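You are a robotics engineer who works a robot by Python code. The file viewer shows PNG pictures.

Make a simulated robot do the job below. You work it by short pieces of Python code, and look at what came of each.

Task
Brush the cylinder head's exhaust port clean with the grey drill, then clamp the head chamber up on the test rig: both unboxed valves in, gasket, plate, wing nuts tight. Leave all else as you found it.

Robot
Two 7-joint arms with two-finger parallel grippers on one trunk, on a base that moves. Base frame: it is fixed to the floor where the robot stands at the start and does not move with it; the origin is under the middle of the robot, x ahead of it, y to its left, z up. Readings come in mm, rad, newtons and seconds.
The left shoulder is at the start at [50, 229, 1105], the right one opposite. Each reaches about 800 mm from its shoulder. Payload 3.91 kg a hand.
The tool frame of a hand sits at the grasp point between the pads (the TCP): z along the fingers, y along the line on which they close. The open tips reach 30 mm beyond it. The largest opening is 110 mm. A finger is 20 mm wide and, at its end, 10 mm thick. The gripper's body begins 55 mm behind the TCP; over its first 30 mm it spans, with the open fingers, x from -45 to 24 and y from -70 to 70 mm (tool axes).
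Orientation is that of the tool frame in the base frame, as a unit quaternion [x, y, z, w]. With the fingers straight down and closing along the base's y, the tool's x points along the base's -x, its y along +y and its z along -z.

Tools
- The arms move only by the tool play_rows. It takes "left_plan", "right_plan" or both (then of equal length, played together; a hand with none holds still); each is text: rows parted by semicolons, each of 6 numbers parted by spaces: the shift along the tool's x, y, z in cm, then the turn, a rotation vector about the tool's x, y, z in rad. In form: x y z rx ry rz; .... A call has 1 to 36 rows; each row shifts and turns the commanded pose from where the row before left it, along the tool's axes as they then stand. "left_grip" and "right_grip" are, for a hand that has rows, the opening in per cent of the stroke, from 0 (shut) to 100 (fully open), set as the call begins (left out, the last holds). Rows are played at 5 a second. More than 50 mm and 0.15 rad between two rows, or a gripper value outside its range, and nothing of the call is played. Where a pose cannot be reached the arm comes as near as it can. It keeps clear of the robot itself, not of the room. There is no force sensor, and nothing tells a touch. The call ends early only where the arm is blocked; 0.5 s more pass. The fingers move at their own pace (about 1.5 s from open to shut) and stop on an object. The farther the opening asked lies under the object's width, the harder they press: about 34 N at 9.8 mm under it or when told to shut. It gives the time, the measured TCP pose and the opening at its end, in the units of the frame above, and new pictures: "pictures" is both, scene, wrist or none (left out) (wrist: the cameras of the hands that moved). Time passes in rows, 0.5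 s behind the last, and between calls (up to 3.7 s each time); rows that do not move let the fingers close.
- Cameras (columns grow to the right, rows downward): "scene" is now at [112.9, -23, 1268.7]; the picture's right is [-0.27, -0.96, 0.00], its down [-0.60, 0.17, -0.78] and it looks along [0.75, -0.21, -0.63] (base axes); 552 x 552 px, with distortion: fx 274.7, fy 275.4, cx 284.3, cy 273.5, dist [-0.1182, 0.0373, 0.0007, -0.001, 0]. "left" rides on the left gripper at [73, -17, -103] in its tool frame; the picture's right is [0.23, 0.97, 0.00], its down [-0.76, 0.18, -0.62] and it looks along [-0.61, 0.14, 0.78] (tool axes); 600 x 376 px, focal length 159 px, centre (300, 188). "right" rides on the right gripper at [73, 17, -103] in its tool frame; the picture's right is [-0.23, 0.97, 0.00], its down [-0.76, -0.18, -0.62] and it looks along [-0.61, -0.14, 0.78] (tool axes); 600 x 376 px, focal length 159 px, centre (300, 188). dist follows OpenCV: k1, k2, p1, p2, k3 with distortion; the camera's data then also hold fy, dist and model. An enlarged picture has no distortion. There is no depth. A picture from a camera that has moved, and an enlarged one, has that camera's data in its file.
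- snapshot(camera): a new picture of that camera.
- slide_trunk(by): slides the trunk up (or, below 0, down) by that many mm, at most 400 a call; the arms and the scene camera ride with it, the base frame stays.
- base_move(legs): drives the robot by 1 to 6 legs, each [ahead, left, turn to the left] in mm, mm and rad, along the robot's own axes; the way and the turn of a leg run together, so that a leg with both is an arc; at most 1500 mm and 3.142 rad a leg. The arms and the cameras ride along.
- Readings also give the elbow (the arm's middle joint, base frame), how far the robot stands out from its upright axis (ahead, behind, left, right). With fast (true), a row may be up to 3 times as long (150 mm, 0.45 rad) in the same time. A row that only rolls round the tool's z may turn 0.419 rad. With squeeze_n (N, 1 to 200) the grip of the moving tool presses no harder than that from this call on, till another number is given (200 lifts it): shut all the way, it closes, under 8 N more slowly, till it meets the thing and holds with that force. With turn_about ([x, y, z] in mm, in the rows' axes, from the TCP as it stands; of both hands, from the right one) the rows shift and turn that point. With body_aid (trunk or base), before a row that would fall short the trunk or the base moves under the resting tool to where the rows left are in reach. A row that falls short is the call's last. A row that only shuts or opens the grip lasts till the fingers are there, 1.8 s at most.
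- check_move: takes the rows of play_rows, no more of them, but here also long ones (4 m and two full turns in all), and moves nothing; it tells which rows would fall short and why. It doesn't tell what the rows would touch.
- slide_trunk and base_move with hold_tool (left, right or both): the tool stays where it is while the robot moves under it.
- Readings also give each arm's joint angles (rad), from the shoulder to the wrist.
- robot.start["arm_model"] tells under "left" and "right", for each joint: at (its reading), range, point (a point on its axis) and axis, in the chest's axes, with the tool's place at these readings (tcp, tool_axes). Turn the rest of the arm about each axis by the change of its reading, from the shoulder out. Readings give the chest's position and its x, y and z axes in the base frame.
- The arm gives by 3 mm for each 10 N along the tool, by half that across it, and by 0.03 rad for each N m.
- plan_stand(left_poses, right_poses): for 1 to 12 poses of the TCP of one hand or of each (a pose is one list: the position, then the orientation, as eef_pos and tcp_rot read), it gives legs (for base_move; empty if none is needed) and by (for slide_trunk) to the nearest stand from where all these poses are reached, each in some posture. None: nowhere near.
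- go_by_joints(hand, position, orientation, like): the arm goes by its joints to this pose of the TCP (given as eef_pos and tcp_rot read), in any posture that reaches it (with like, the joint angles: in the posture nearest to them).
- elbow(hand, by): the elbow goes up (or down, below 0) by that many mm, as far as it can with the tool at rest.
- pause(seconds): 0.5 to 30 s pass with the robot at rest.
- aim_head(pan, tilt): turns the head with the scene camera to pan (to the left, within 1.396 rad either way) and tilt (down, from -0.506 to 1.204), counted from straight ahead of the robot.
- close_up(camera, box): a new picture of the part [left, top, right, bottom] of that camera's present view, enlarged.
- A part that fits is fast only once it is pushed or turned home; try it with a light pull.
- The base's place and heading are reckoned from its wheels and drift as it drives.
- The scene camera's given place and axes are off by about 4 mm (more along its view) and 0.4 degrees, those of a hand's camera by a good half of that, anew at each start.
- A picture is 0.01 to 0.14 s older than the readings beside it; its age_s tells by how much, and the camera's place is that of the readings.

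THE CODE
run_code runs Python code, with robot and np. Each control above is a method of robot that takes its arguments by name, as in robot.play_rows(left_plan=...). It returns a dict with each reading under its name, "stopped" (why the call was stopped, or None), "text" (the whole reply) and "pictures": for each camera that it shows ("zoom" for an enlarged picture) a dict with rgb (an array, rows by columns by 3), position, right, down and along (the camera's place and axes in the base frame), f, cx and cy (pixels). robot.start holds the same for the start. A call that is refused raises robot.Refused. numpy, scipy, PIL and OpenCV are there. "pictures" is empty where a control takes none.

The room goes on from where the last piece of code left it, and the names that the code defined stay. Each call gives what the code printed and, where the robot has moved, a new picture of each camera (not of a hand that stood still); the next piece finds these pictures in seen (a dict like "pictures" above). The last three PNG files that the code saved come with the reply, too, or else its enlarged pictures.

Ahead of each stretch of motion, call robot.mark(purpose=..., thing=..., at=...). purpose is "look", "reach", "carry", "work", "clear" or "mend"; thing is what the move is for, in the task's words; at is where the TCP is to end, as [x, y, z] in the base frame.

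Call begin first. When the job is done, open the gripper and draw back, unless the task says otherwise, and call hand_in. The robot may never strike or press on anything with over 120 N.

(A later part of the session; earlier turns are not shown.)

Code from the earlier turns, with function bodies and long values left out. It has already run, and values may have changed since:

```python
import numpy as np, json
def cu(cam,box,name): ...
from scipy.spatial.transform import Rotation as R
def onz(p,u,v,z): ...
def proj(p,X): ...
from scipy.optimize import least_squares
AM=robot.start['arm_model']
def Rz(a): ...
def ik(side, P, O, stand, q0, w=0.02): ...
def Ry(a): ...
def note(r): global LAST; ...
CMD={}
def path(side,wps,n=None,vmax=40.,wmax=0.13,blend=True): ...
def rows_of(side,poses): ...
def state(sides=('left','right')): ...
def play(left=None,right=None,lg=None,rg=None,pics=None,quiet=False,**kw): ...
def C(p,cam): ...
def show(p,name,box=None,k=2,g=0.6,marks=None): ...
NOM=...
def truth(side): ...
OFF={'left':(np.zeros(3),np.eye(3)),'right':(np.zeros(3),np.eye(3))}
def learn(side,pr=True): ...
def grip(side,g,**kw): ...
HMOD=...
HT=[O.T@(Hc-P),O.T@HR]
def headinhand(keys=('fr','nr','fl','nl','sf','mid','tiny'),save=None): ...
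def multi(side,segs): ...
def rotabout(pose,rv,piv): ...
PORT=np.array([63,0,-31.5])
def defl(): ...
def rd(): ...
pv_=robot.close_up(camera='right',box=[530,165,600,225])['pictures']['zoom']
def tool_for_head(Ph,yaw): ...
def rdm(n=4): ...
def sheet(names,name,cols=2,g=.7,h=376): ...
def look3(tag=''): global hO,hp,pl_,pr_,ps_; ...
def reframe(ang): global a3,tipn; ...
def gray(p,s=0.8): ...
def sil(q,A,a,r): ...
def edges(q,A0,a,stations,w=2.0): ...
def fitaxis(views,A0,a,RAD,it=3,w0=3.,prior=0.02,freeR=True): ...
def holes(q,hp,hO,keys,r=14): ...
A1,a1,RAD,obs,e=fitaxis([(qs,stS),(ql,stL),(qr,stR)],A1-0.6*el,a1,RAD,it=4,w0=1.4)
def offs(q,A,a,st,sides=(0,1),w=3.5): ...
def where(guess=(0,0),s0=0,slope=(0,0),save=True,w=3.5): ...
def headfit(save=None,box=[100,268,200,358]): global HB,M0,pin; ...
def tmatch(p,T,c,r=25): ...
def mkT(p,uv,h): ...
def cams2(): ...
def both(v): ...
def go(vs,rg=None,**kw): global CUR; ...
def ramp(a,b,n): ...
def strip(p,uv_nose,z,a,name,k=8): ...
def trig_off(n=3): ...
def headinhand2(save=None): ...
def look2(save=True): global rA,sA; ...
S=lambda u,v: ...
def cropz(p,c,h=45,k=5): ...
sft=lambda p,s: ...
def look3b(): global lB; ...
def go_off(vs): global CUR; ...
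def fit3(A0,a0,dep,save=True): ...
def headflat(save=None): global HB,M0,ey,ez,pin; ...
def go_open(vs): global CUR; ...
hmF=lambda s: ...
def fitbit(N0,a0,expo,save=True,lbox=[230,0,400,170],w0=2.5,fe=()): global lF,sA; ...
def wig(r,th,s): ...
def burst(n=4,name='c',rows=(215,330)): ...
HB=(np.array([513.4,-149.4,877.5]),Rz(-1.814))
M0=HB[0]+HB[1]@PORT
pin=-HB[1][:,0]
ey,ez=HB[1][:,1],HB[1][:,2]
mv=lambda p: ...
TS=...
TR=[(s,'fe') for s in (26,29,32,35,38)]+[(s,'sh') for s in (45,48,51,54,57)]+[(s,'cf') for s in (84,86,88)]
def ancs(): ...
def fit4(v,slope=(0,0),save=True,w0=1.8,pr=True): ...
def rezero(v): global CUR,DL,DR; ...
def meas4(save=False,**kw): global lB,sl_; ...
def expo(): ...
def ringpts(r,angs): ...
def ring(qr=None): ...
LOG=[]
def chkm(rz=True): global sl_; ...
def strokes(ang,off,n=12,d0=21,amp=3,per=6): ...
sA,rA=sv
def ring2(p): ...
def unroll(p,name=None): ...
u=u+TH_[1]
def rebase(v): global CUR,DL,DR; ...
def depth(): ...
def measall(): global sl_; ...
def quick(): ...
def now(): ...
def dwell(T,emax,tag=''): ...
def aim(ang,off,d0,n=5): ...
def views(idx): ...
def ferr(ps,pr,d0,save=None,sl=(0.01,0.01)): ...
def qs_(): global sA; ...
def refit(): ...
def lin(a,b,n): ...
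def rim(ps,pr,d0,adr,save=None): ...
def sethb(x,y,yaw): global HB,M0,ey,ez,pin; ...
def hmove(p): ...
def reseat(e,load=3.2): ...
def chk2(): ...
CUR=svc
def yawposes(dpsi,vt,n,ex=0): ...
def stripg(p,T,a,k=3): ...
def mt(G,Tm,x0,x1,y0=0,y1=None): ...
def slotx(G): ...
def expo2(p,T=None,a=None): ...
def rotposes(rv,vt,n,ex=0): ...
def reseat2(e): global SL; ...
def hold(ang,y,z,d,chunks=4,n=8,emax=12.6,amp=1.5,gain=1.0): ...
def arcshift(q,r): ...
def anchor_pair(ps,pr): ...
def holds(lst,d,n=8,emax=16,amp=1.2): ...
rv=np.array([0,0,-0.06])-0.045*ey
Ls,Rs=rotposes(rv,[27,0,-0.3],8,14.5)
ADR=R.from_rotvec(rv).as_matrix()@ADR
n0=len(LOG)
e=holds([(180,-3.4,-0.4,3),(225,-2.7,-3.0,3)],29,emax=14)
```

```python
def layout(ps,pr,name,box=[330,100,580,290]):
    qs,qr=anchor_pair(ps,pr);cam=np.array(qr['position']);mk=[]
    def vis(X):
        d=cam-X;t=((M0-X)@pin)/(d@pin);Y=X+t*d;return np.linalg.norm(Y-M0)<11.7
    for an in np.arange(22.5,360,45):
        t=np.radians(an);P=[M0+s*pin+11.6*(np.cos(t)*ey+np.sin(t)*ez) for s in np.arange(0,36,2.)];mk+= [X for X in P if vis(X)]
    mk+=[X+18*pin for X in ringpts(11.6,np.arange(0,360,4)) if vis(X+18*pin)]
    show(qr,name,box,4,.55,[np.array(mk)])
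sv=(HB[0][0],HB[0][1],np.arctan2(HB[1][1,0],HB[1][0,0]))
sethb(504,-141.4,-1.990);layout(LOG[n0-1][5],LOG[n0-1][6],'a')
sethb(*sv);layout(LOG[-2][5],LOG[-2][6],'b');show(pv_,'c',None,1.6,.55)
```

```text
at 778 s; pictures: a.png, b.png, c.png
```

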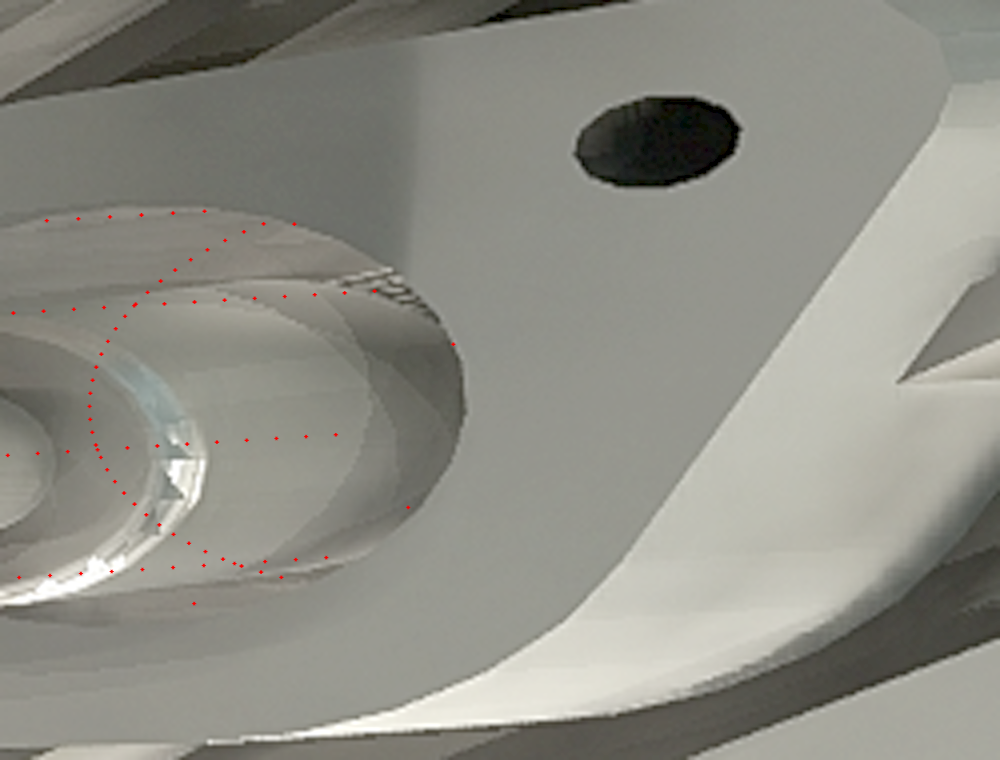

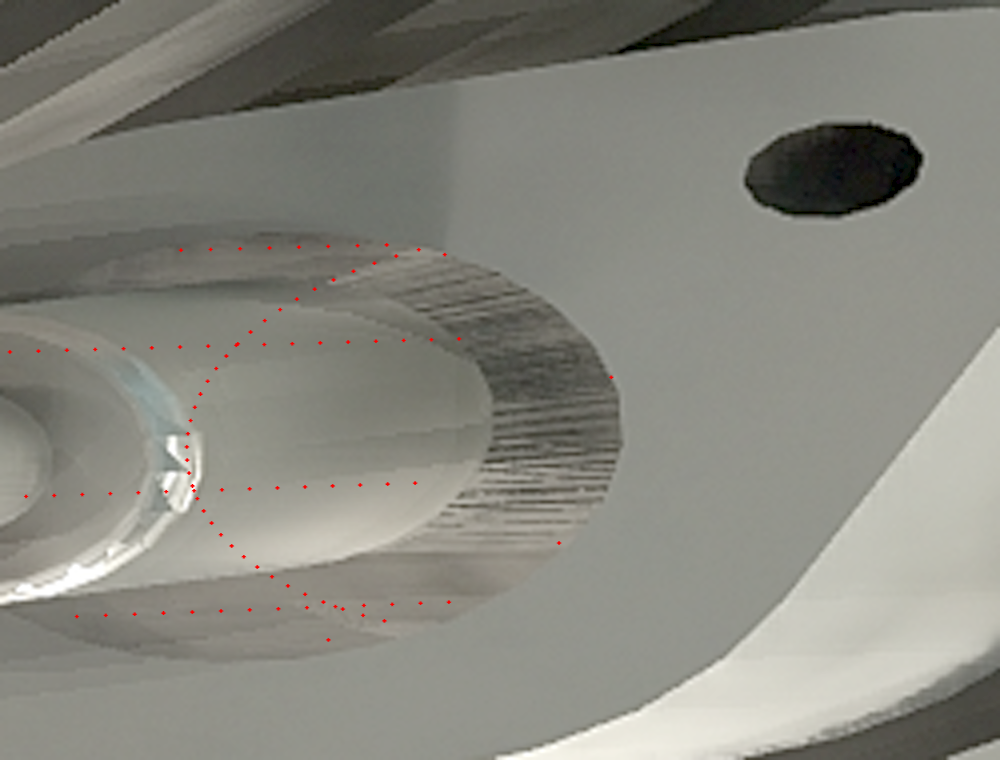

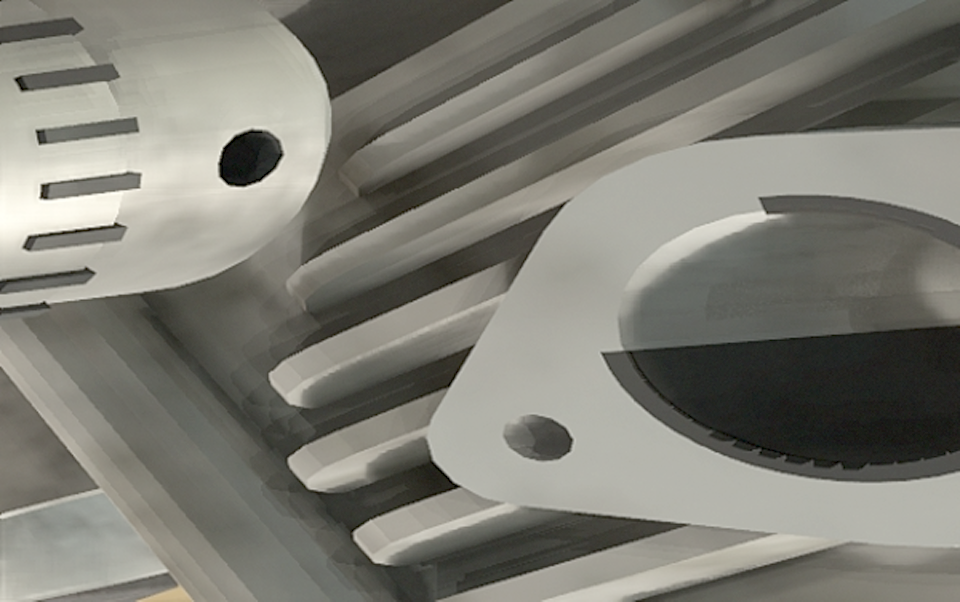

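```python
n0=len(LOG)
e=holds([(225,-3.4,-3.6,2)],29,emax=11.9);views(range(n0,len(LOG)))
```

```text
225 cmd [29.  -3.4 -3.6] expo 11.2 head [ 0.1 -0. ] tip [27.9 -2.5 -2.4] scores 0.76 0.97 res [ 0.1 -0.1  0.1 -0.2] (array([-1.4,  0.5]), 0.9, array([-12.,  -2.]), 0.73)
225 cmd [29.  -3.5 -3.7] expo 11.6 head [ 0.1 -0. ] tip [30.3 -0.9 -4. ] scores 0.78 0.94 res [ 0.4 -0.7  0.3 -0.8] (array([-1.3,  0.5]), 0.89, array([13. ,  2.5]), 0.79)
head [ 503.3 -141.4  877.5] yaw -2.049 rms 0.04 | free: z 877.6 pitch 0.001 roll -0.001 rms 0.02
tip now [29. -0. -0.]
at 787 s; pictures: scene, a.png, b.png
```

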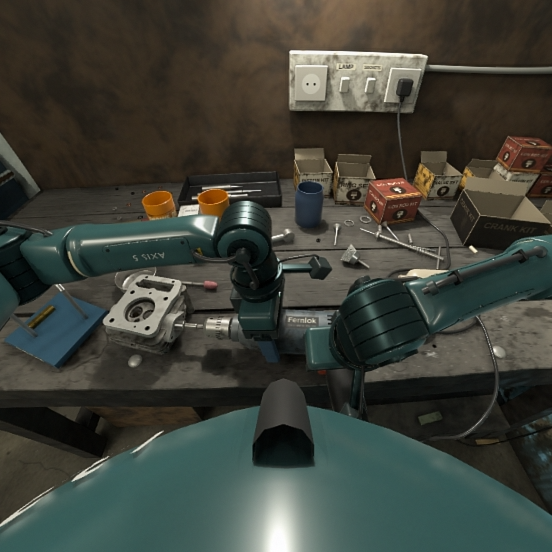

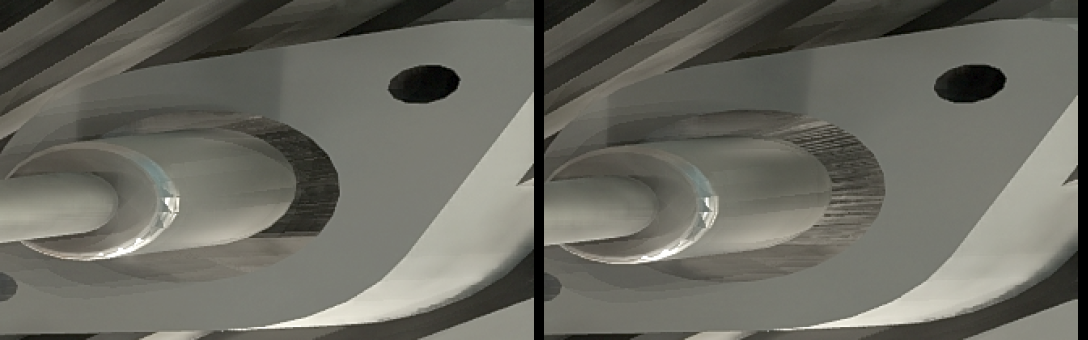

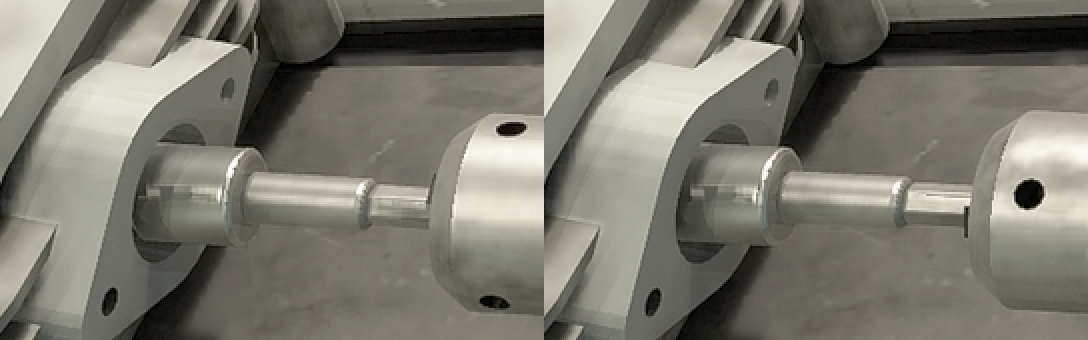

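```python
T0=M0+29*pin;yaw_now=np.arctan2(ADR[1],ADR[0]);print(yaw_now,ADR)
a_t=Rz(-1.775)[:,0];rv=np.cross(ADR,a_t);rv=rv/np.linalg.norm(rv)*np.arccos(ADR@a_t/np.linalg.norm(ADR))
T1=M0-8*pin;T2=np.array([467,-224,833.8])
Ls,Rs=[],[]
seq_=[(T0+(T1-T0)*k,0) for k in (.12,.4,.72,1.)]
for k in (.2,.42,.62,.8,.93,1.,1.): seq_.append((T1+(T2-T1)*np.array([min(1,k*1.4),min(1,k*1.4),k**1.5]),k))
for T,k in seq_:
    for s,o in (('left',Ls),('right',Rs)):
        P,O=rotabout(CMD[s],rv*k,T0);o.append((P+T-T0,O))
print(Ls[-1][0].round(1),Rs[-1][0].round(1),rv.round(3))
r=robot.check_move(left_plan=rows_of('left',Ls),right_plan=rows_of('right',Rs));print(r['text'])
if 'every row' in r['text']:
    robot.mark(purpose='carry',thing='grey drill, out of the port and down on the bench',at=[float(x) for x in Rs[-1][0]])
    play(left=Ls,right=Rs,quiet=True);ADR=a_t;RD0=CMD['right']
    play(right=[sft(RD0,1.6),sft(RD0,3.2)],rg=58.5,quiet=True);state(['left','right'])
    z=cu('scene',[150,250,400,400],'a');print(defl(),rd())
```

```text
-1.920048415877563 [-0.342 -0.94   0.013]
[ 427.5 -424.1  841.8] [ 359.9 -504.4  847.3] [ 0.013 -0.003  0.145]
right hand would fall short: row 4 (row 4: joint 4 at its end (1 is at the shoulder); short by 9.0 mm and 0.0 rad; another posture of the arm reaches the last pose; with body_aid the robot looks for a place from which the rows are in reach)
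at 789 s; pictures: scene
```

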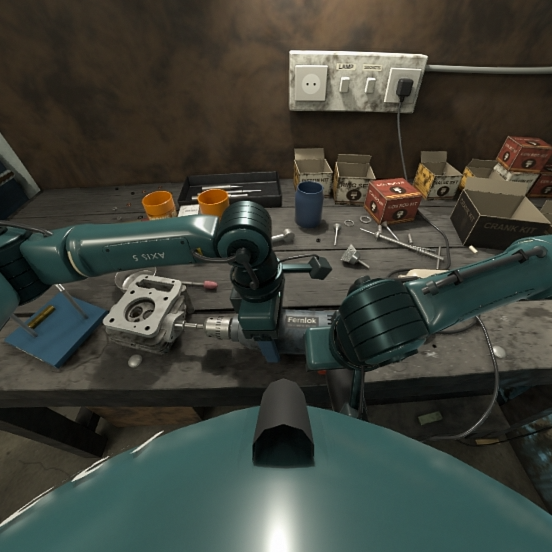

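```python
Ls,Rs=[],[]
seq_=[(T0+(T1-T0)*k,w) for k,w in ((.1,.03),(.3,.12),(.55,.3),(.8,.5),(1.,.66))]
for k,w in ((.25,.8),(.5,.9),(.72,.97),(.9,1),(1.,1),(1.,1)): seq_.append((T1+(T2-T1)*np.array([min(1,k*1.4),min(1,k*1.4),k**1.5]),w))
for T,k in seq_:
    for s,o in (('left',Ls),('right',Rs)):
        P,O=rotabout(CMD[s],rv*k,T0);o.append((P+T-T0,O))
r=robot.check_move(left_plan=rows_of('left',Ls),right_plan=rows_of('right',Rs));print(r['text'])
if 'every row' in r['text']:
    robot.mark(purpose='carry',thing='grey drill, out of the port and down on the bench',at=[float(x) for x in Rs[-1][0]])
    play(left=Ls,right=Rs,quiet=True);ADR=a_t;RD0=CMD['right']
    play(right=[sft(RD0,1.6),sft(RD0,3.2)],rg=58.5,quiet=True);state(['left','right'])
    z=cu('scene',[150,250,400,400],'a');print(defl(),rd())
```

```text
every row is in reach
left pos [ 430.2 -415.9  841. ] dP [ 2.7  8.2 -0.8] dR [0.008 0.001 0.003] w 71.8 q [ 1.34  0.25 -1.51  1.78 -1.78  1.49  0.01]
right pos [ 362.8 -501.8  845.3] dP [ 2.8 -0.6 -2.1] dR [-0.003  0.005 -0.008] w 66.3 q [ 1.48  0.89 -1.74  2.42  1.03 -1.35  1.39]
(array([ 3.2,  9.7, -0.6]), array([ 0.007, -0.   ,  0.003])) [-0.002  0.006 -0.009]
at 796 s; pictures: scene, right, left, a.png
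```

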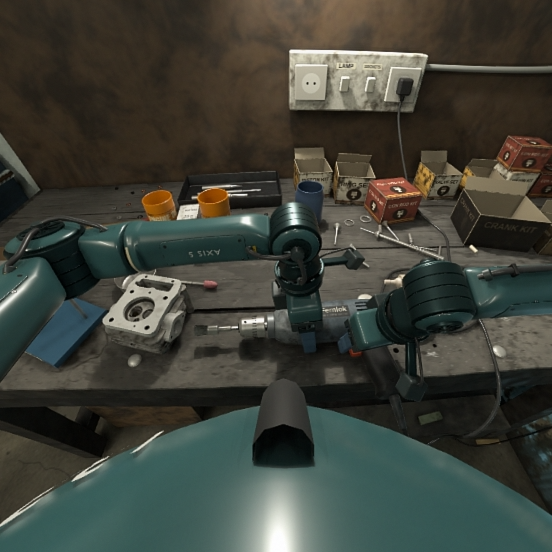

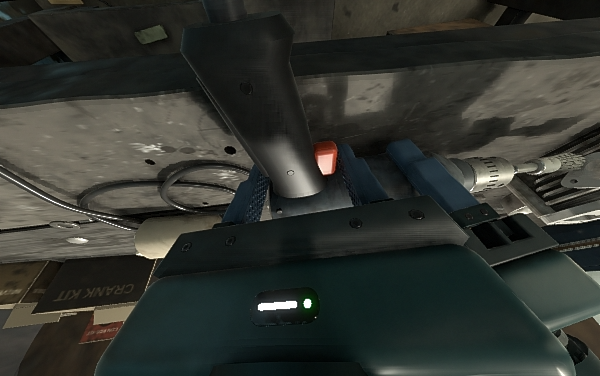

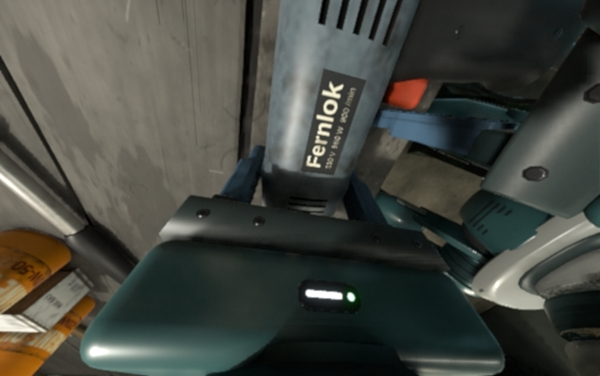

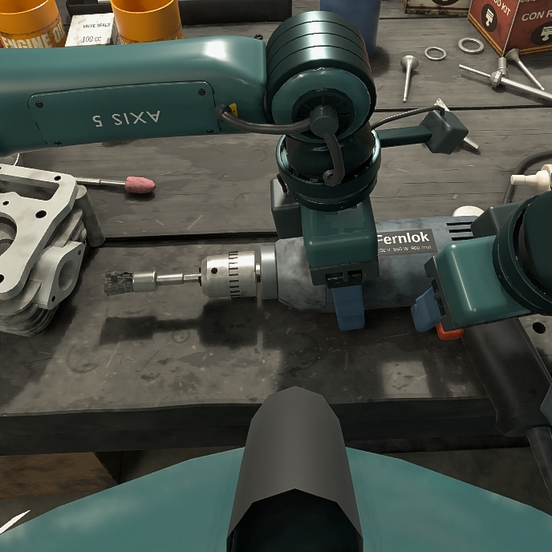

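```python
zs=cu('scene',[150,298,202,350],'a');show(zs,'a',None,1.5,.55)
zr=cu('right',[500,140,600,203],'b');show(zr,'b',None,1.5,.55)
print(HT,OFF)
zd=robot.close_up(camera='scene',box=[185,290,305,360])['pictures']['zoom'];zr2=robot.close_up(camera='right',box=[450,125,600,219])['pictures']['zoom']
T1_,a1_,_,obs,e_=fitaxis([(C(zd,'scene'),TS),(C(zr2,'right'),TR)],T2+[2,7,1],ADR,dict(RAD),it=4,w0=4,freeR=False);print(T1_.round(1),a1_.round(3),e_)
```

```text
[array([-4.819, -0.003, 13.439]), array([[ 0.998,  0.002, -0.062],
       [ 0.002, -1.   ,  0.002],
       [-0.062, -0.002, -0.998]])] {'left': (array([-2.804, -0.889, -0.438]), array([[ 1., -0., -0.],
       [ 0.,  1.,  0.],
       [ 0., -0.,  1.]])), 'right': (array([-0.7,  0.6, -1.5]), array([[1., 0., 0.],
       [0., 1., 0.],
       [0., 0., 1.]]))}
[ 468.8 -217.   831.3] [-0.185 -0.983 -0.012] 0.2303769170445053
at 796 s; pictures: a.png, b.png
```

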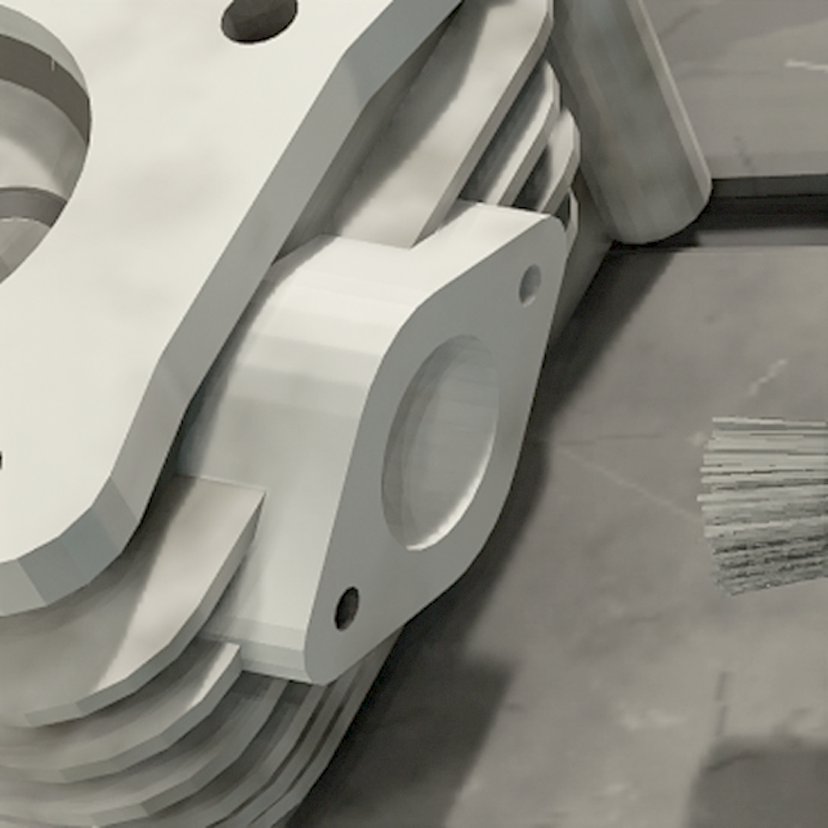

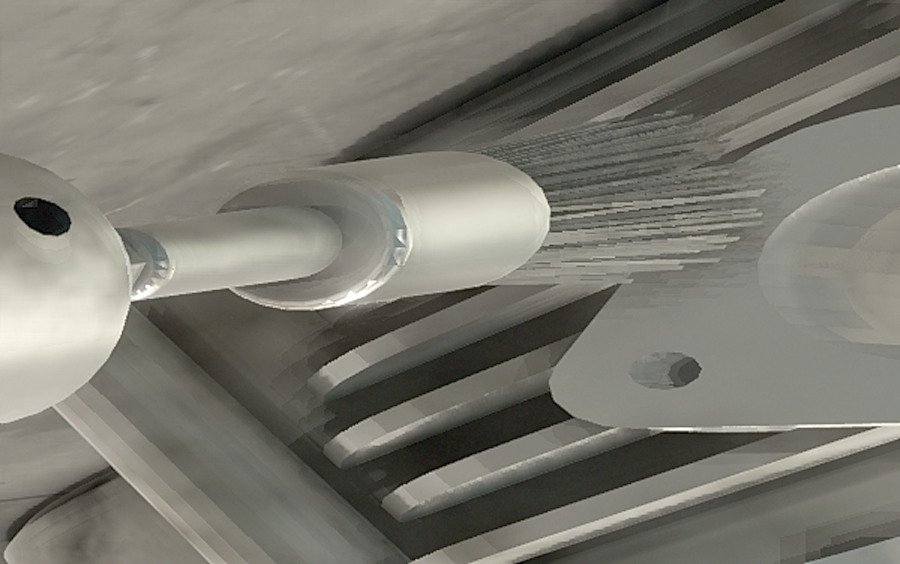

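```python
HT[:]=[np.array([0,0,12.]),np.diag([1,-1,-1.])]
Pg,Og=tool_for_head(HB[0],np.arctan2(HB[1][1,0],HB[1][0,0]));print(Pg)
P0,O0=CMD['left']
ps=[(P0,O0),(P0+[0,0,3],O0)]+multi('left',[([(P0+[0,0,3],O0)],dict(n=1))])[:0]
sv=CMD['left'];CMD['left']=ps[-1]
ps+=path('left',[(P0-55*O0[:,2],O0),(P0+[5,45,88],O0),(Pg+[-8,-35,50],Og),(Pg+[0,0,38],Og)],vmax=38);CMD['left']=sv
print(len(ps));print(robot.check_move(left_plan=rows_of('left',ps))['text'])
robot.mark(purpose='reach',thing='cylinder head',at=[float(x) for x in Pg])
play(left=ps,lg=90);learn('left');headflat()
lz=cu('left',[150,40,450,280],'a');zd=cu('scene',[100,240,380,400],'b')
```

```text
[ 503.26  -141.435  889.5  ]
14
every row is in reach
left pos [ 499.9 -138.2  928.2] dP [-3.4  3.2  0.7] dR [ 0.    -0.004  0.001] w 98.5 q [ 1.5   1.08 -1.34  2.13 -1.51  1.73 -0.72]
left true [ 501.44 -138.71  928.73] cmd-true [ 1.82 -2.72 -1.23] [ 0.001  0.004 -0.001]
head [ 503.3 -141.3  877.5] yaw -2.052 rms 1.31 | free: z 880.4 pitch 0.001 roll 0.002 rms 1.26
at 800 s; pictures: scene, left, a.png, b.png
```

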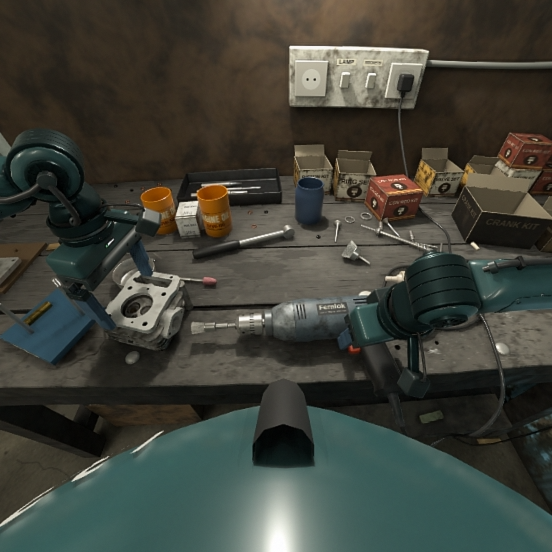

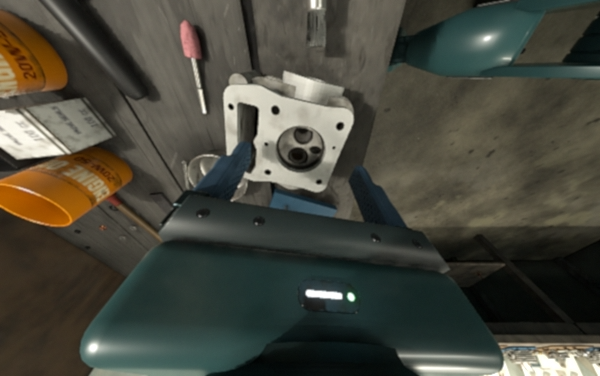

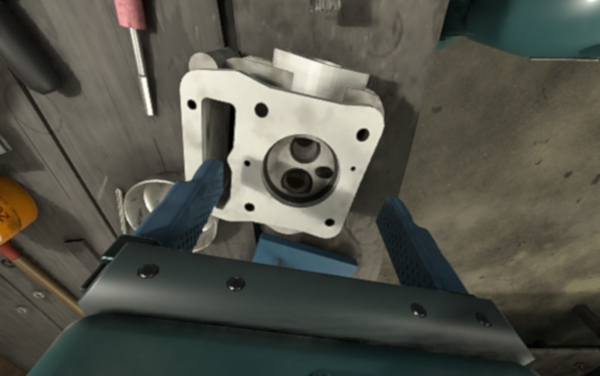

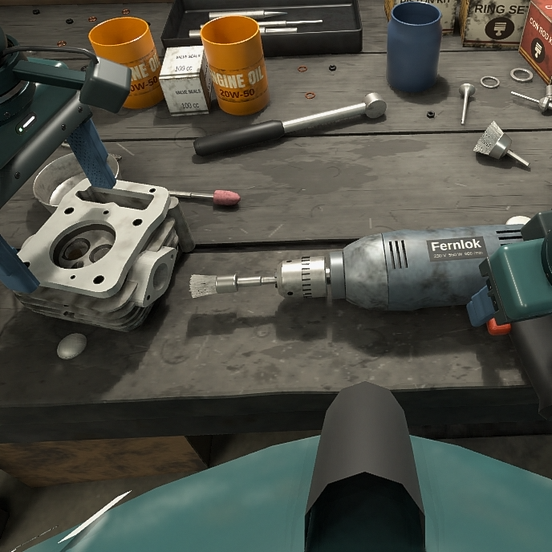

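```python
print(HMOD)
sethb(503.3,-141.4,-2.049);Pt,Ot=truth('left');HT[:]=[Ot.T@(HB[0]-Pt),Ot.T@HB[1]];print(HT[0].round(2))
headinhand(save='a');print(HT)
```

```text
{'nr': (-34, -31, 0), 'nl': (-34, 31, 0), 'fr': (34, -31, 0), 'fl': (34, 31, 0), 'sn': (-28, 70, 0), 'sf': (28, 70, 0), 'mid': (0, 36, 0), 'tiny': (12, -33, 0)}
[ 1.59 -2.71 51.24]
head in tool [ 1.99 -3.46 51.7 ] [-0.001  0.004  0.001] rms 0.11
[array([ 1.992, -3.457, 51.696]), array([[ 1.   ,  0.001, -0.004],
       [ 0.001, -1.   , -0.001],
       [-0.004,  0.001, -1.   ]])]
at 800 s; pictures: a.png
```

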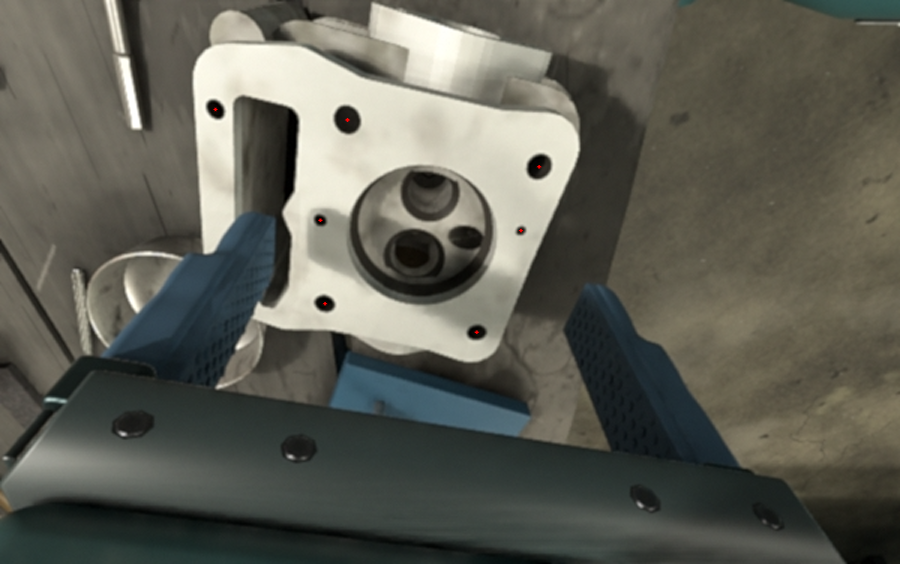

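```python
Pc,Oc=CMD['left'];dl=HT[0]-[0,0,12.];On=Oc@HT[1]@np.diag([1,-1,-1.]);tgt=Pc+Oc@dl
ps=[(Pc+Oc@(dl*np.array([a_,a_,b_])),On) for a_,b_ in ((.5,.1),(.95,.28),(1,.55),(1,.8),(1,.95),(1,1))]
play(left=ps,quiet=True);HT[:]=[np.array([0,0,12.]),np.diag([1,-1,-1.])]
grip('left',0);headinhand(save='a');print(defl());print(np.round(AM['left']['range'],2),np.round(AM['right']['range'],2))
```

```text
left pos [ 503.8 -140.3  888.8] dP [-1.6  4.5  1. ] dR [-0.006  0.001 -0.   ] w 92.0 q [ 1.42  1.08 -1.39  2.12 -1.6   1.64 -0.74]
head in tool [ 0.83 -0.15 10.21] [-0.026  0.006  0.001] rms 1.61
(array([-0.6,  4.3,  0.6]), array([-0.006,  0.002,  0.001]))
[[-1.15  2.97]
 [-0.4   2.57]
 [-2.57  2.57]
 [ 0.03  2.51]
 [-2.86  2.86]
 [-2.01  2.01]
 [-3.    3.  ]] [[-1.15  2.97]
 [-0.4   2.57]
 [-2.57  2.57]
 [ 0.03  2.51]
 [-2.86  2.86]
 [-2.01  2.01]
 [-3.    3.  ]]
at 803 s; pictures: scene, left, a.png
```

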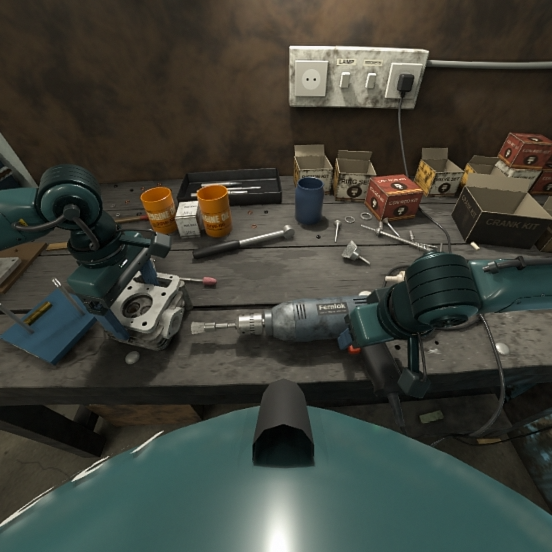

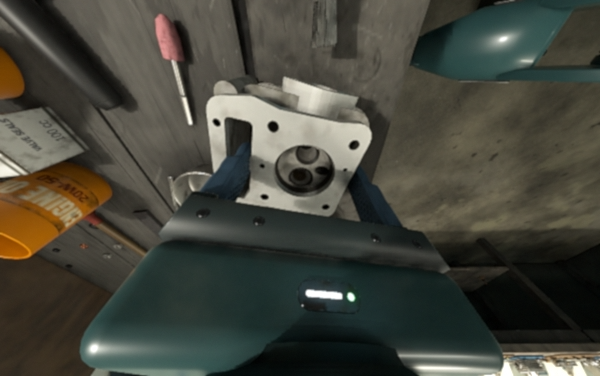

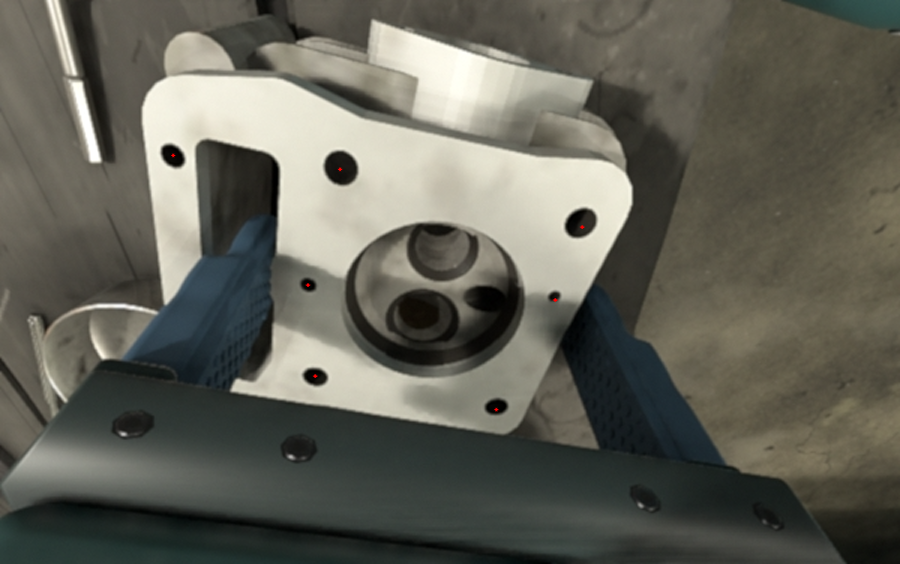

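```python
HT[:]=[np.array([0,0,12.]),np.diag([1,-1,-1.])];headinhand(keys=('fr','nr','fl','nl','sf','mid'));headinhand(keys=('fr','nr','fl','nl','sf','mid'))
STAND=(70,-272,-0.273,1105)
qL=np.array([1.42,1.08,-1.39,2.12,-1.6,1.64,-.74]);qR=np.array([1.48,.89,-1.74,2.42,1.03,-1.35,1.39])
PR0,OR0=CMD['right'];print(PR0,OR0.round(2))
camR=dict(p=np.array([73,17,-103.]),r=np.array([-.23,.97,0]),d=np.array([-.76,-.18,-.62]),a=np.array([-.61,-.14,.78]))
HP=np.array([[x,y,z] for x in (-10,10) for y in (-48,-36,0,36,48) for z in (30,0,-30)]+[[x,y,z] for x in (-45,24) for y in (-70,0,70) for z in (-55,-85,-120)]+[[x,y,z] for x in (58,90) for y in (0,34) for z in (-90,-125)],float)
def boxd(X,c,O,lo,hi):
    Y=(X-c)@O;return np.linalg.norm(np.maximum(0,np.maximum(lo-Y,Y-hi)),axis=1).min()
Plift=PR0+[37,143,0]-60*OR0[:,2]
def cost(x,pr=False):
    Ph=x[:3];Oh=Rz(x[3])@Ry(-x[4]);P=x[5:8];O=R.from_rotvec(x[8:11]).as_matrix()@OR0
    M=Ph+Oh@PORT;cp=P+O@camR['p'];v=(cp-M)@Oh;dist=np.linalg.norm(v);want=np.array([np.cos(.27),np.sin(.27)*np.cos(.45),-np.sin(.27)*np.sin(.45)])
    d=(M-cp)@O;px=300+159*(d@camR['r'])/(d@camR['a']);py=188+159*(d@camR['d'])/(d@camR['a'])
    X=P+HP@O.T;c1=boxd(X,Ph,Oh,np.array([-65,-58,-79]),np.array([65,82,230]));c2=X[:,2].min()-872
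    r=np.r_[(v/dist-want)*150,max(0,dist-170)/5,max(0,px-520)/3,max(0,50-py)/3,max(0,py-150)/3,max(0,35-c1)/1.5,max(0,15-c2)/1.5,(P-Plift)/60,x[8:11]*2.5,(Ph-[520,-90,985])/45,(x[3]+1.9)*3,x[4]*7]
    if pr: print('dist %.0f'%dist,(v/dist).round(2),'px %.0f %.0f'%(px,py),'clear %.0f %.0f'%(c1,c2));return Ph,Oh,P,O
    return r
s_=least_squares(cost,np.r_[510,-110,1020,-2.05,.1,480,-330,930,.8,0,0]);print(s_.x.round(2));PhI,OhI,PrI,OrI=cost(s_.x,True)
OlI=OhI@HT[1].T;PlI=PhI-OlI@HT[0]
print(ik('left',PlI,OlI,STAND,qL));print(ik('right',PrI,OrI,STAND,qR));print(ik('right',PR0+[37,143,0],OR0,STAND,qR));print(ik('right',Plift,OR0,STAND,qR))
```

```text
head in tool [ 0.95 -0.02 11.14] [ 0.001 -0.01   0.001] rms 0.06
head in tool [ 0.95 -0.02 11.14] [ 0.001 -0.01   0.001] rms 0.06
[ 360.024 -501.216  847.412] [[-0.94  0.05  0.33]
 [ 0.06  1.    0.02]
 [-0.33  0.04 -0.94]]
[ 509.99 -110.06 1019.97   -2.17    0.21  480.01 -329.94  930.19    0.66    0.23   -0.05]
dist 211 [ 0.96  0.24 -0.11] px 526 50 clear 66 5
(array([ 1.571,  1.176, -1.199,  1.962, -1.222,  1.805, -1.026]), 0.0, 0.0, array([ 386.631,  166.829, 1112.359]))
(array([ 1.334,  0.456, -1.375,  1.831,  1.584, -1.073,  1.252]), 0.0, 0.0, array([ 293.959, -695.824, 1041.453]))
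(array([ 1.406,  0.321, -1.712,  2.161,  0.998, -1.486,  1.666]), 0.0, 0.0, array([ 320.089, -661.793, 1053.006]))
(array([ 1.537,  0.327, -1.625,  2.263,  1.17 , -1.551,  1.726]), 0.0, 0.0, array([ 323.421, -664.373, 1093.859]))
at 803 s; pictures: 1337_zoom.png, 1338_zoom.png
```

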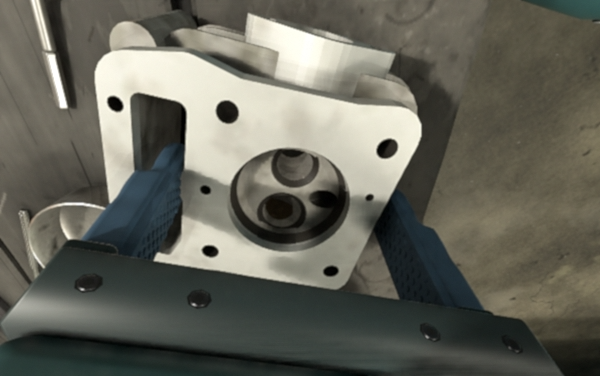

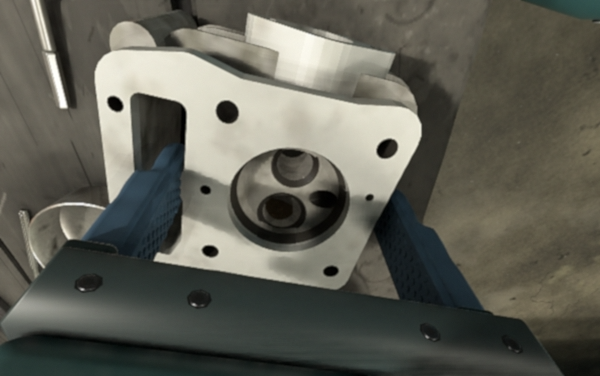

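```python
s_=least_squares(cost,s_.x+np.r_[0,0,10,0,0,0,0,12,0,0,0],x_scale=np.r_[50,50,50,.3,.3,50,50,50,.3,.3,.3]);print(s_.x.round(2));PhI,OhI,PrI,OrI=cost(s_.x,True)
OlI=OhI@HT[1].T;PlI=PhI-OlI@HT[0];print(ik('left',PlI,OlI,STAND,qL),ik('right',PrI,OrI,STAND,qR))
P0,O0=CMD['left']
pl=path('left',[(P0+[0,0,60],O0),(PlI,OlI)],n=11)
pr=[CMD['right']]*4+path('right',[(PR0+[17,72,0],OR0)],n=7)
print([round(float(p[0][2]),0) for p in pl])
print(robot.check_move(left_plan=rows_of('left',pl),right_plan=rows_of('right',pr))['text'])
robot.mark(purpose='carry',thing='cylinder head up, and grey drill back to its place',at=[float(x) for x in PlI])
play(left=pl,right=pr);headinhand(keys=('fr','nr','fl','nl','sf','mid'));zd=cu('scene',[100,240,400,400],'b')
```

```text
[ 480.27 -125.55 1029.59   -2.31    0.16  448.02 -296.39  936.51    0.42    0.07    0.15]
dist 171 [ 0.96  0.24 -0.12] px 520 150 clear 35 15
(array([ 1.607,  1.135, -1.184,  2.06 , -1.193,  1.845, -1.022]), 0.0, 0.0, array([ 395.536,  158.316, 1117.909])) (array([ 1.455,  0.344, -1.469,  1.972,  1.364, -1.159,  1.34 ]), 0.0, 0.0, array([ 319.149, -668.513, 1072.461]))
[893.0, 905.0, 923.0, 940.0, 957.0, 974.0, 991.0, 1007.0, 1024.0, 1035.0, 1040.0]
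every row is in reach
left pos [ 482.3 -119.7 1042.2] dP [0.1 3.7 1.8] dR [ 0.002  0.002 -0.001] w 92.0 q [ 1.66  1.13 -1.16  2.03 -1.14  1.9  -1.01]
right pos [ 380.9 -426.9  847.3] dP [ 3.9  2.3 -0.1] dR [ 0.    -0.001 -0.001] w 65.3 q [ 1.48  0.58 -1.71  2.33  1.05 -1.44  1.58]
head in tool [ 0.95 -0.   11.13] [ 0.001 -0.009  0.001] rms 0.07
at 805 s; pictures: scene, right, left, b.png
```

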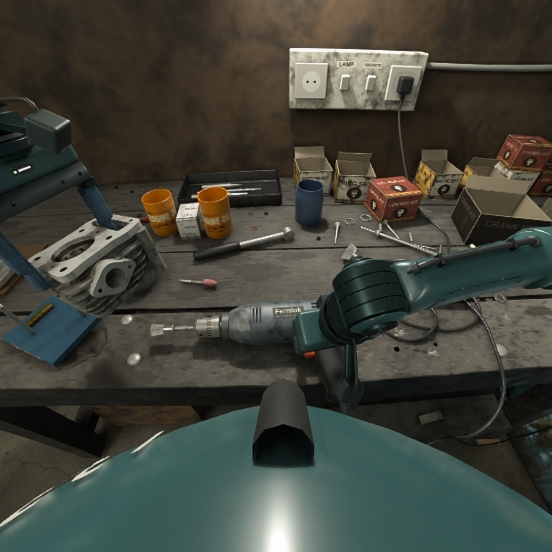

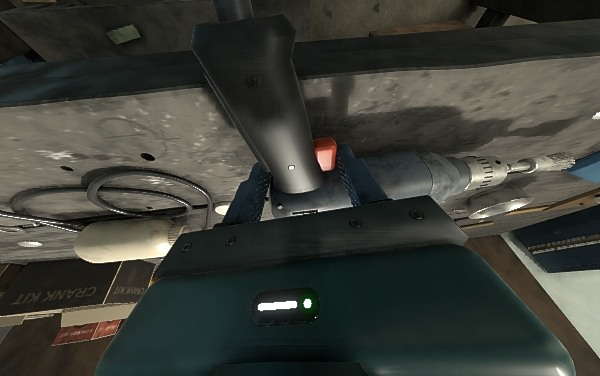

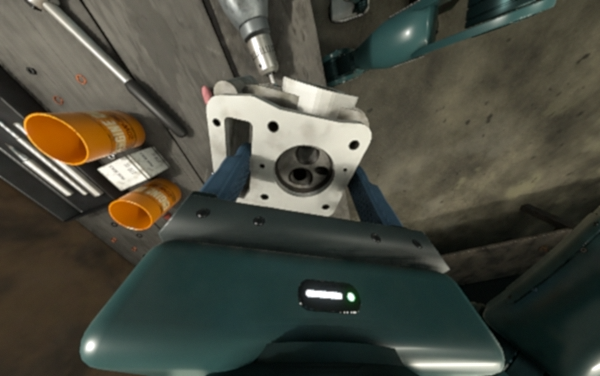

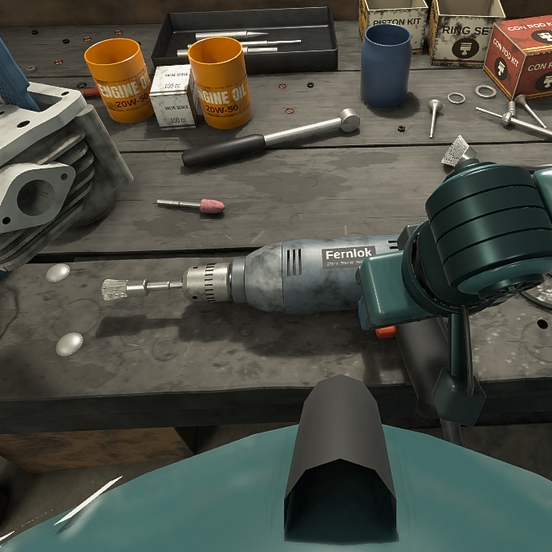

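```python
q=C(zd,'scene');tp=onz(q,101,290,834.5);cl=onz(q,238,280,834.5);print(tp.round(1),cl.round(1),(tp-cl)/np.linalg.norm(tp-cl))
z=cu('scene',[92,250,140,298],'a');show(z,'a',None,1.5,.55)
```

```text
[ 484.2 -146.7  834.5] [ 459.4 -276.4  834.5] [0.188 0.982 0.   ]
at 805 s; pictures: a.png
```

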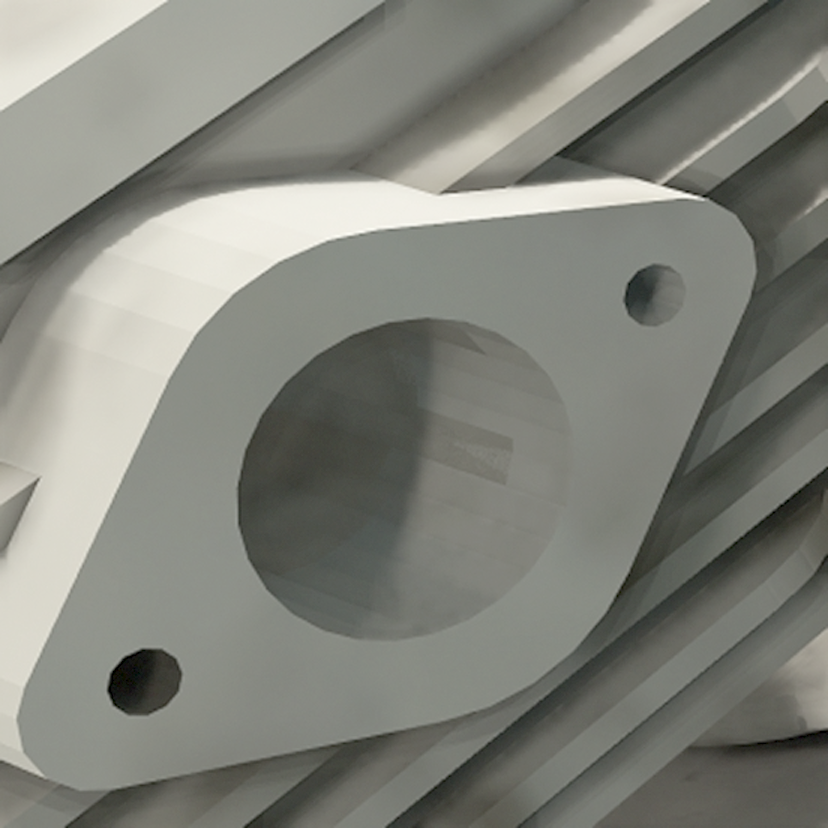

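```python
P1=CMD['right'][0]+[21,71,0]
robot.mark(purpose='carry',thing='grey drill, back to its place',at=[float(x) for x in P1])
play(right=path('right',[(P1,OR0)],n=6),quiet=True)
robot.mark(purpose='clear',thing='grey drill',at=[float(x) for x in PrI])
pr=[(P1+1.0*OR0[:,1],OR0)];CMDs=CMD['right'];CMD['right']=pr[0]
pr+=path('right',[(P1-45*OR0[:,2]+OR0[:,1],OR0),(P1-60*OR0[:,2]+[10,10,35],R.from_rotvec(s_.x[8:11]*.35).as_matrix()@OR0),(PrI,OrI)],n=10);CMD['right']=CMDs
play(right=pr,rg=67)
Pt,Ot=truth('left');Mi=Pt+Ot@(HT[0]+HT[1]@PORT);q=C(robot.snapshot(camera='right')['pictures']['right'],'right');u=proj(q,Mi);print(u,((q['position']-Mi)@(Ot@HT[1])).round(1))
x0=int(min(u[0]-50,500));zi=cu('right',[x0,int(u[1]-31),x0+100,int(u[1]+32)],'a');show(zi,'a',None,2,.55);zd=cu('scene',[100,240,400,400],'b')
```

```text
right pos [ 452.  -293.4  936.5] dP [ 4.  3. -0.] dR [ 0.    -0.002 -0.004] w 73.2 q [ 1.42  0.31 -1.37  1.95  1.36 -1.26  1.33]
Traceback (most recent call last):
  File "code235", line 8, in <module>
    Pt,Ot=truth('left');Mi=Pt+Ot@(HT[0]+HT[1]@PORT);q=C(robot.snapshot(camera='right')['pictures']['right'],'right');u=proj(q,Mi);print(u,((q['position']-Mi)@(Ot@HT[1])).round(1))
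          ~~~~~^^^^^^^^
  File "code28", line 4, in truth
    return toolfromcam(p,side)
  File "code27", line 9, in toolfromcam
    O=camR(p)@NOM[side][1].T;return np.array(p['position'])-O@NOM[side][0],O
      ~~~~^^^
TypeError: 'dict' object is not callable
at 810 s; pictures: scene, right
```

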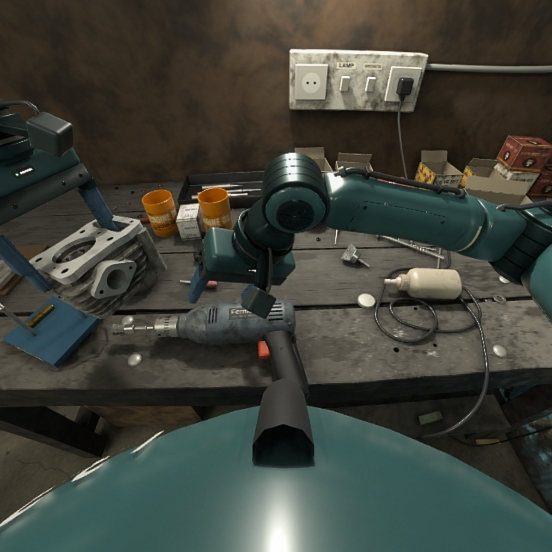

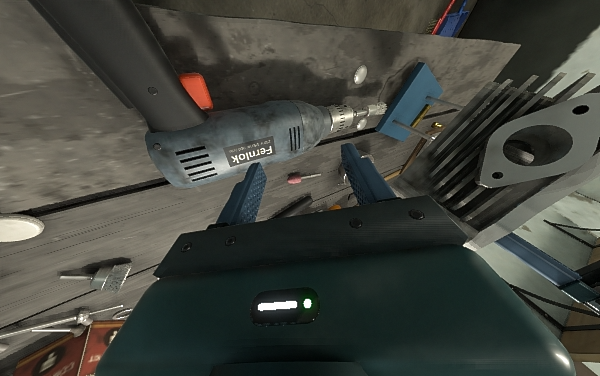

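```python
CAMR_=camR;print(NOM['right'][1].round(2))
def camR(p):
    M=np.array([p['right'],p['down'],p['along']],float).T;U_,_,V_=np.linalg.svd(M);return U_@V_
print(truth('left')[0].round(1),truth('right')[0].round(1),truth('right')[1].round(2),CMD['right'][1].round(2))
zi=cu('right',[488,113,588,176],'a');show(zi,'a',None,2,.5);zd=cu('scene',[100,240,400,400],'b')
```

```text
[[-0.23 -0.76 -0.61]
 [ 0.97 -0.18 -0.14]
 [-0.   -0.62  0.78]]
[ 483.4 -118.7 1041.3] [ 450.6 -293.1  935.8] [[-0.97 -0.08  0.23]
 [ 0.03  0.89  0.45]
 [-0.24  0.44 -0.86]] [[-0.97 -0.08  0.22]
 [ 0.03  0.89  0.45]
 [-0.24  0.44 -0.86]]
at 810 s; pictures: a.png, b.png
```

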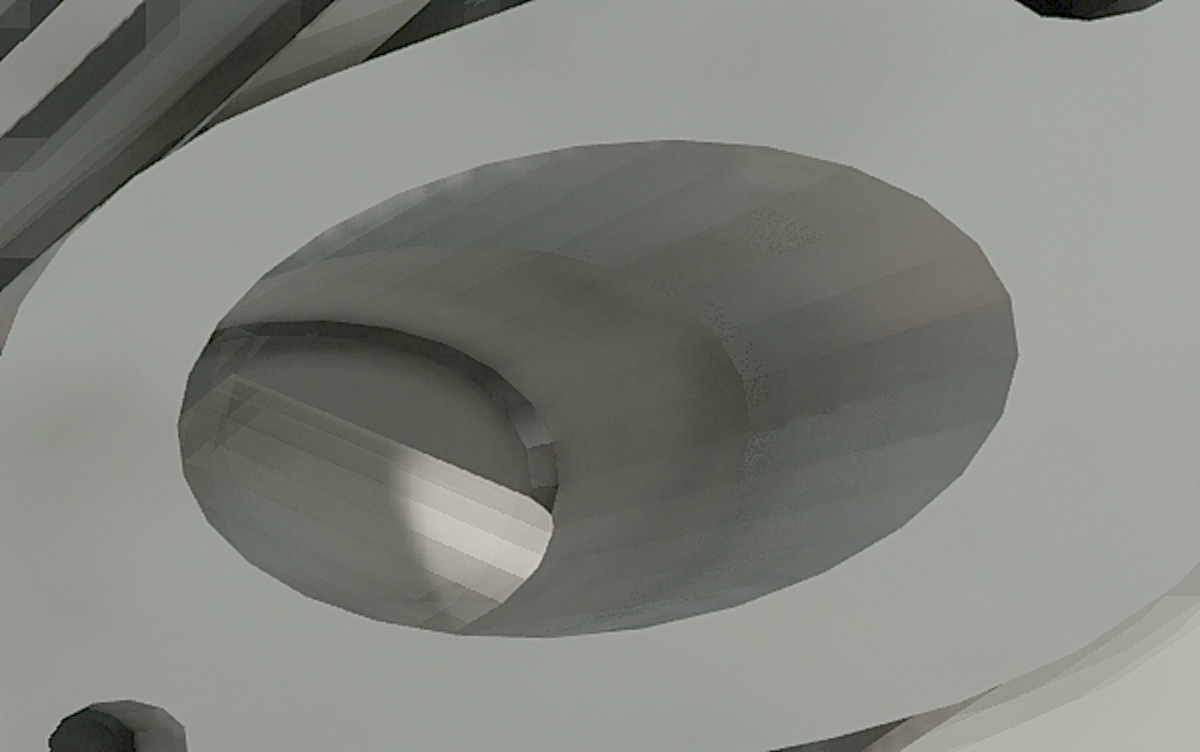

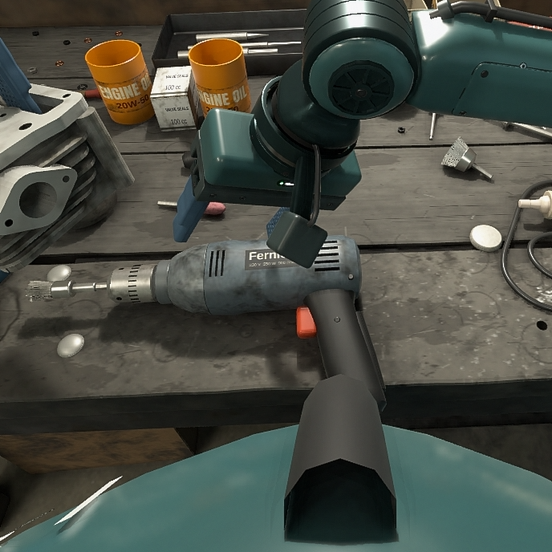

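```python
rg_r=cu('right',[365,55,475,155],'b')
robot.mark(purpose='look',thing='test rig',at=[float(x) for x in CMD['left'][0]])
r=note(robot.aim_head(pan=0.62,tilt=0.72));q=C(r['pictures']['scene'],'scene');u=proj(q,np.array([555,37,860.]));print(u,np.round(q['position'],1))
rg_s=cu('scene',[int(u[0]-60),int(u[1]-60),int(u[0]+60),int(u[1]+60)],'a');show(rg_s,'a',None,2,.7);show(rg_r,'b',None,2,.6)
```

```text
[217.098 269.249] [ 177.8 -252.2 1244.3]
at 811 s; pictures: scene, a.png, b.png
```

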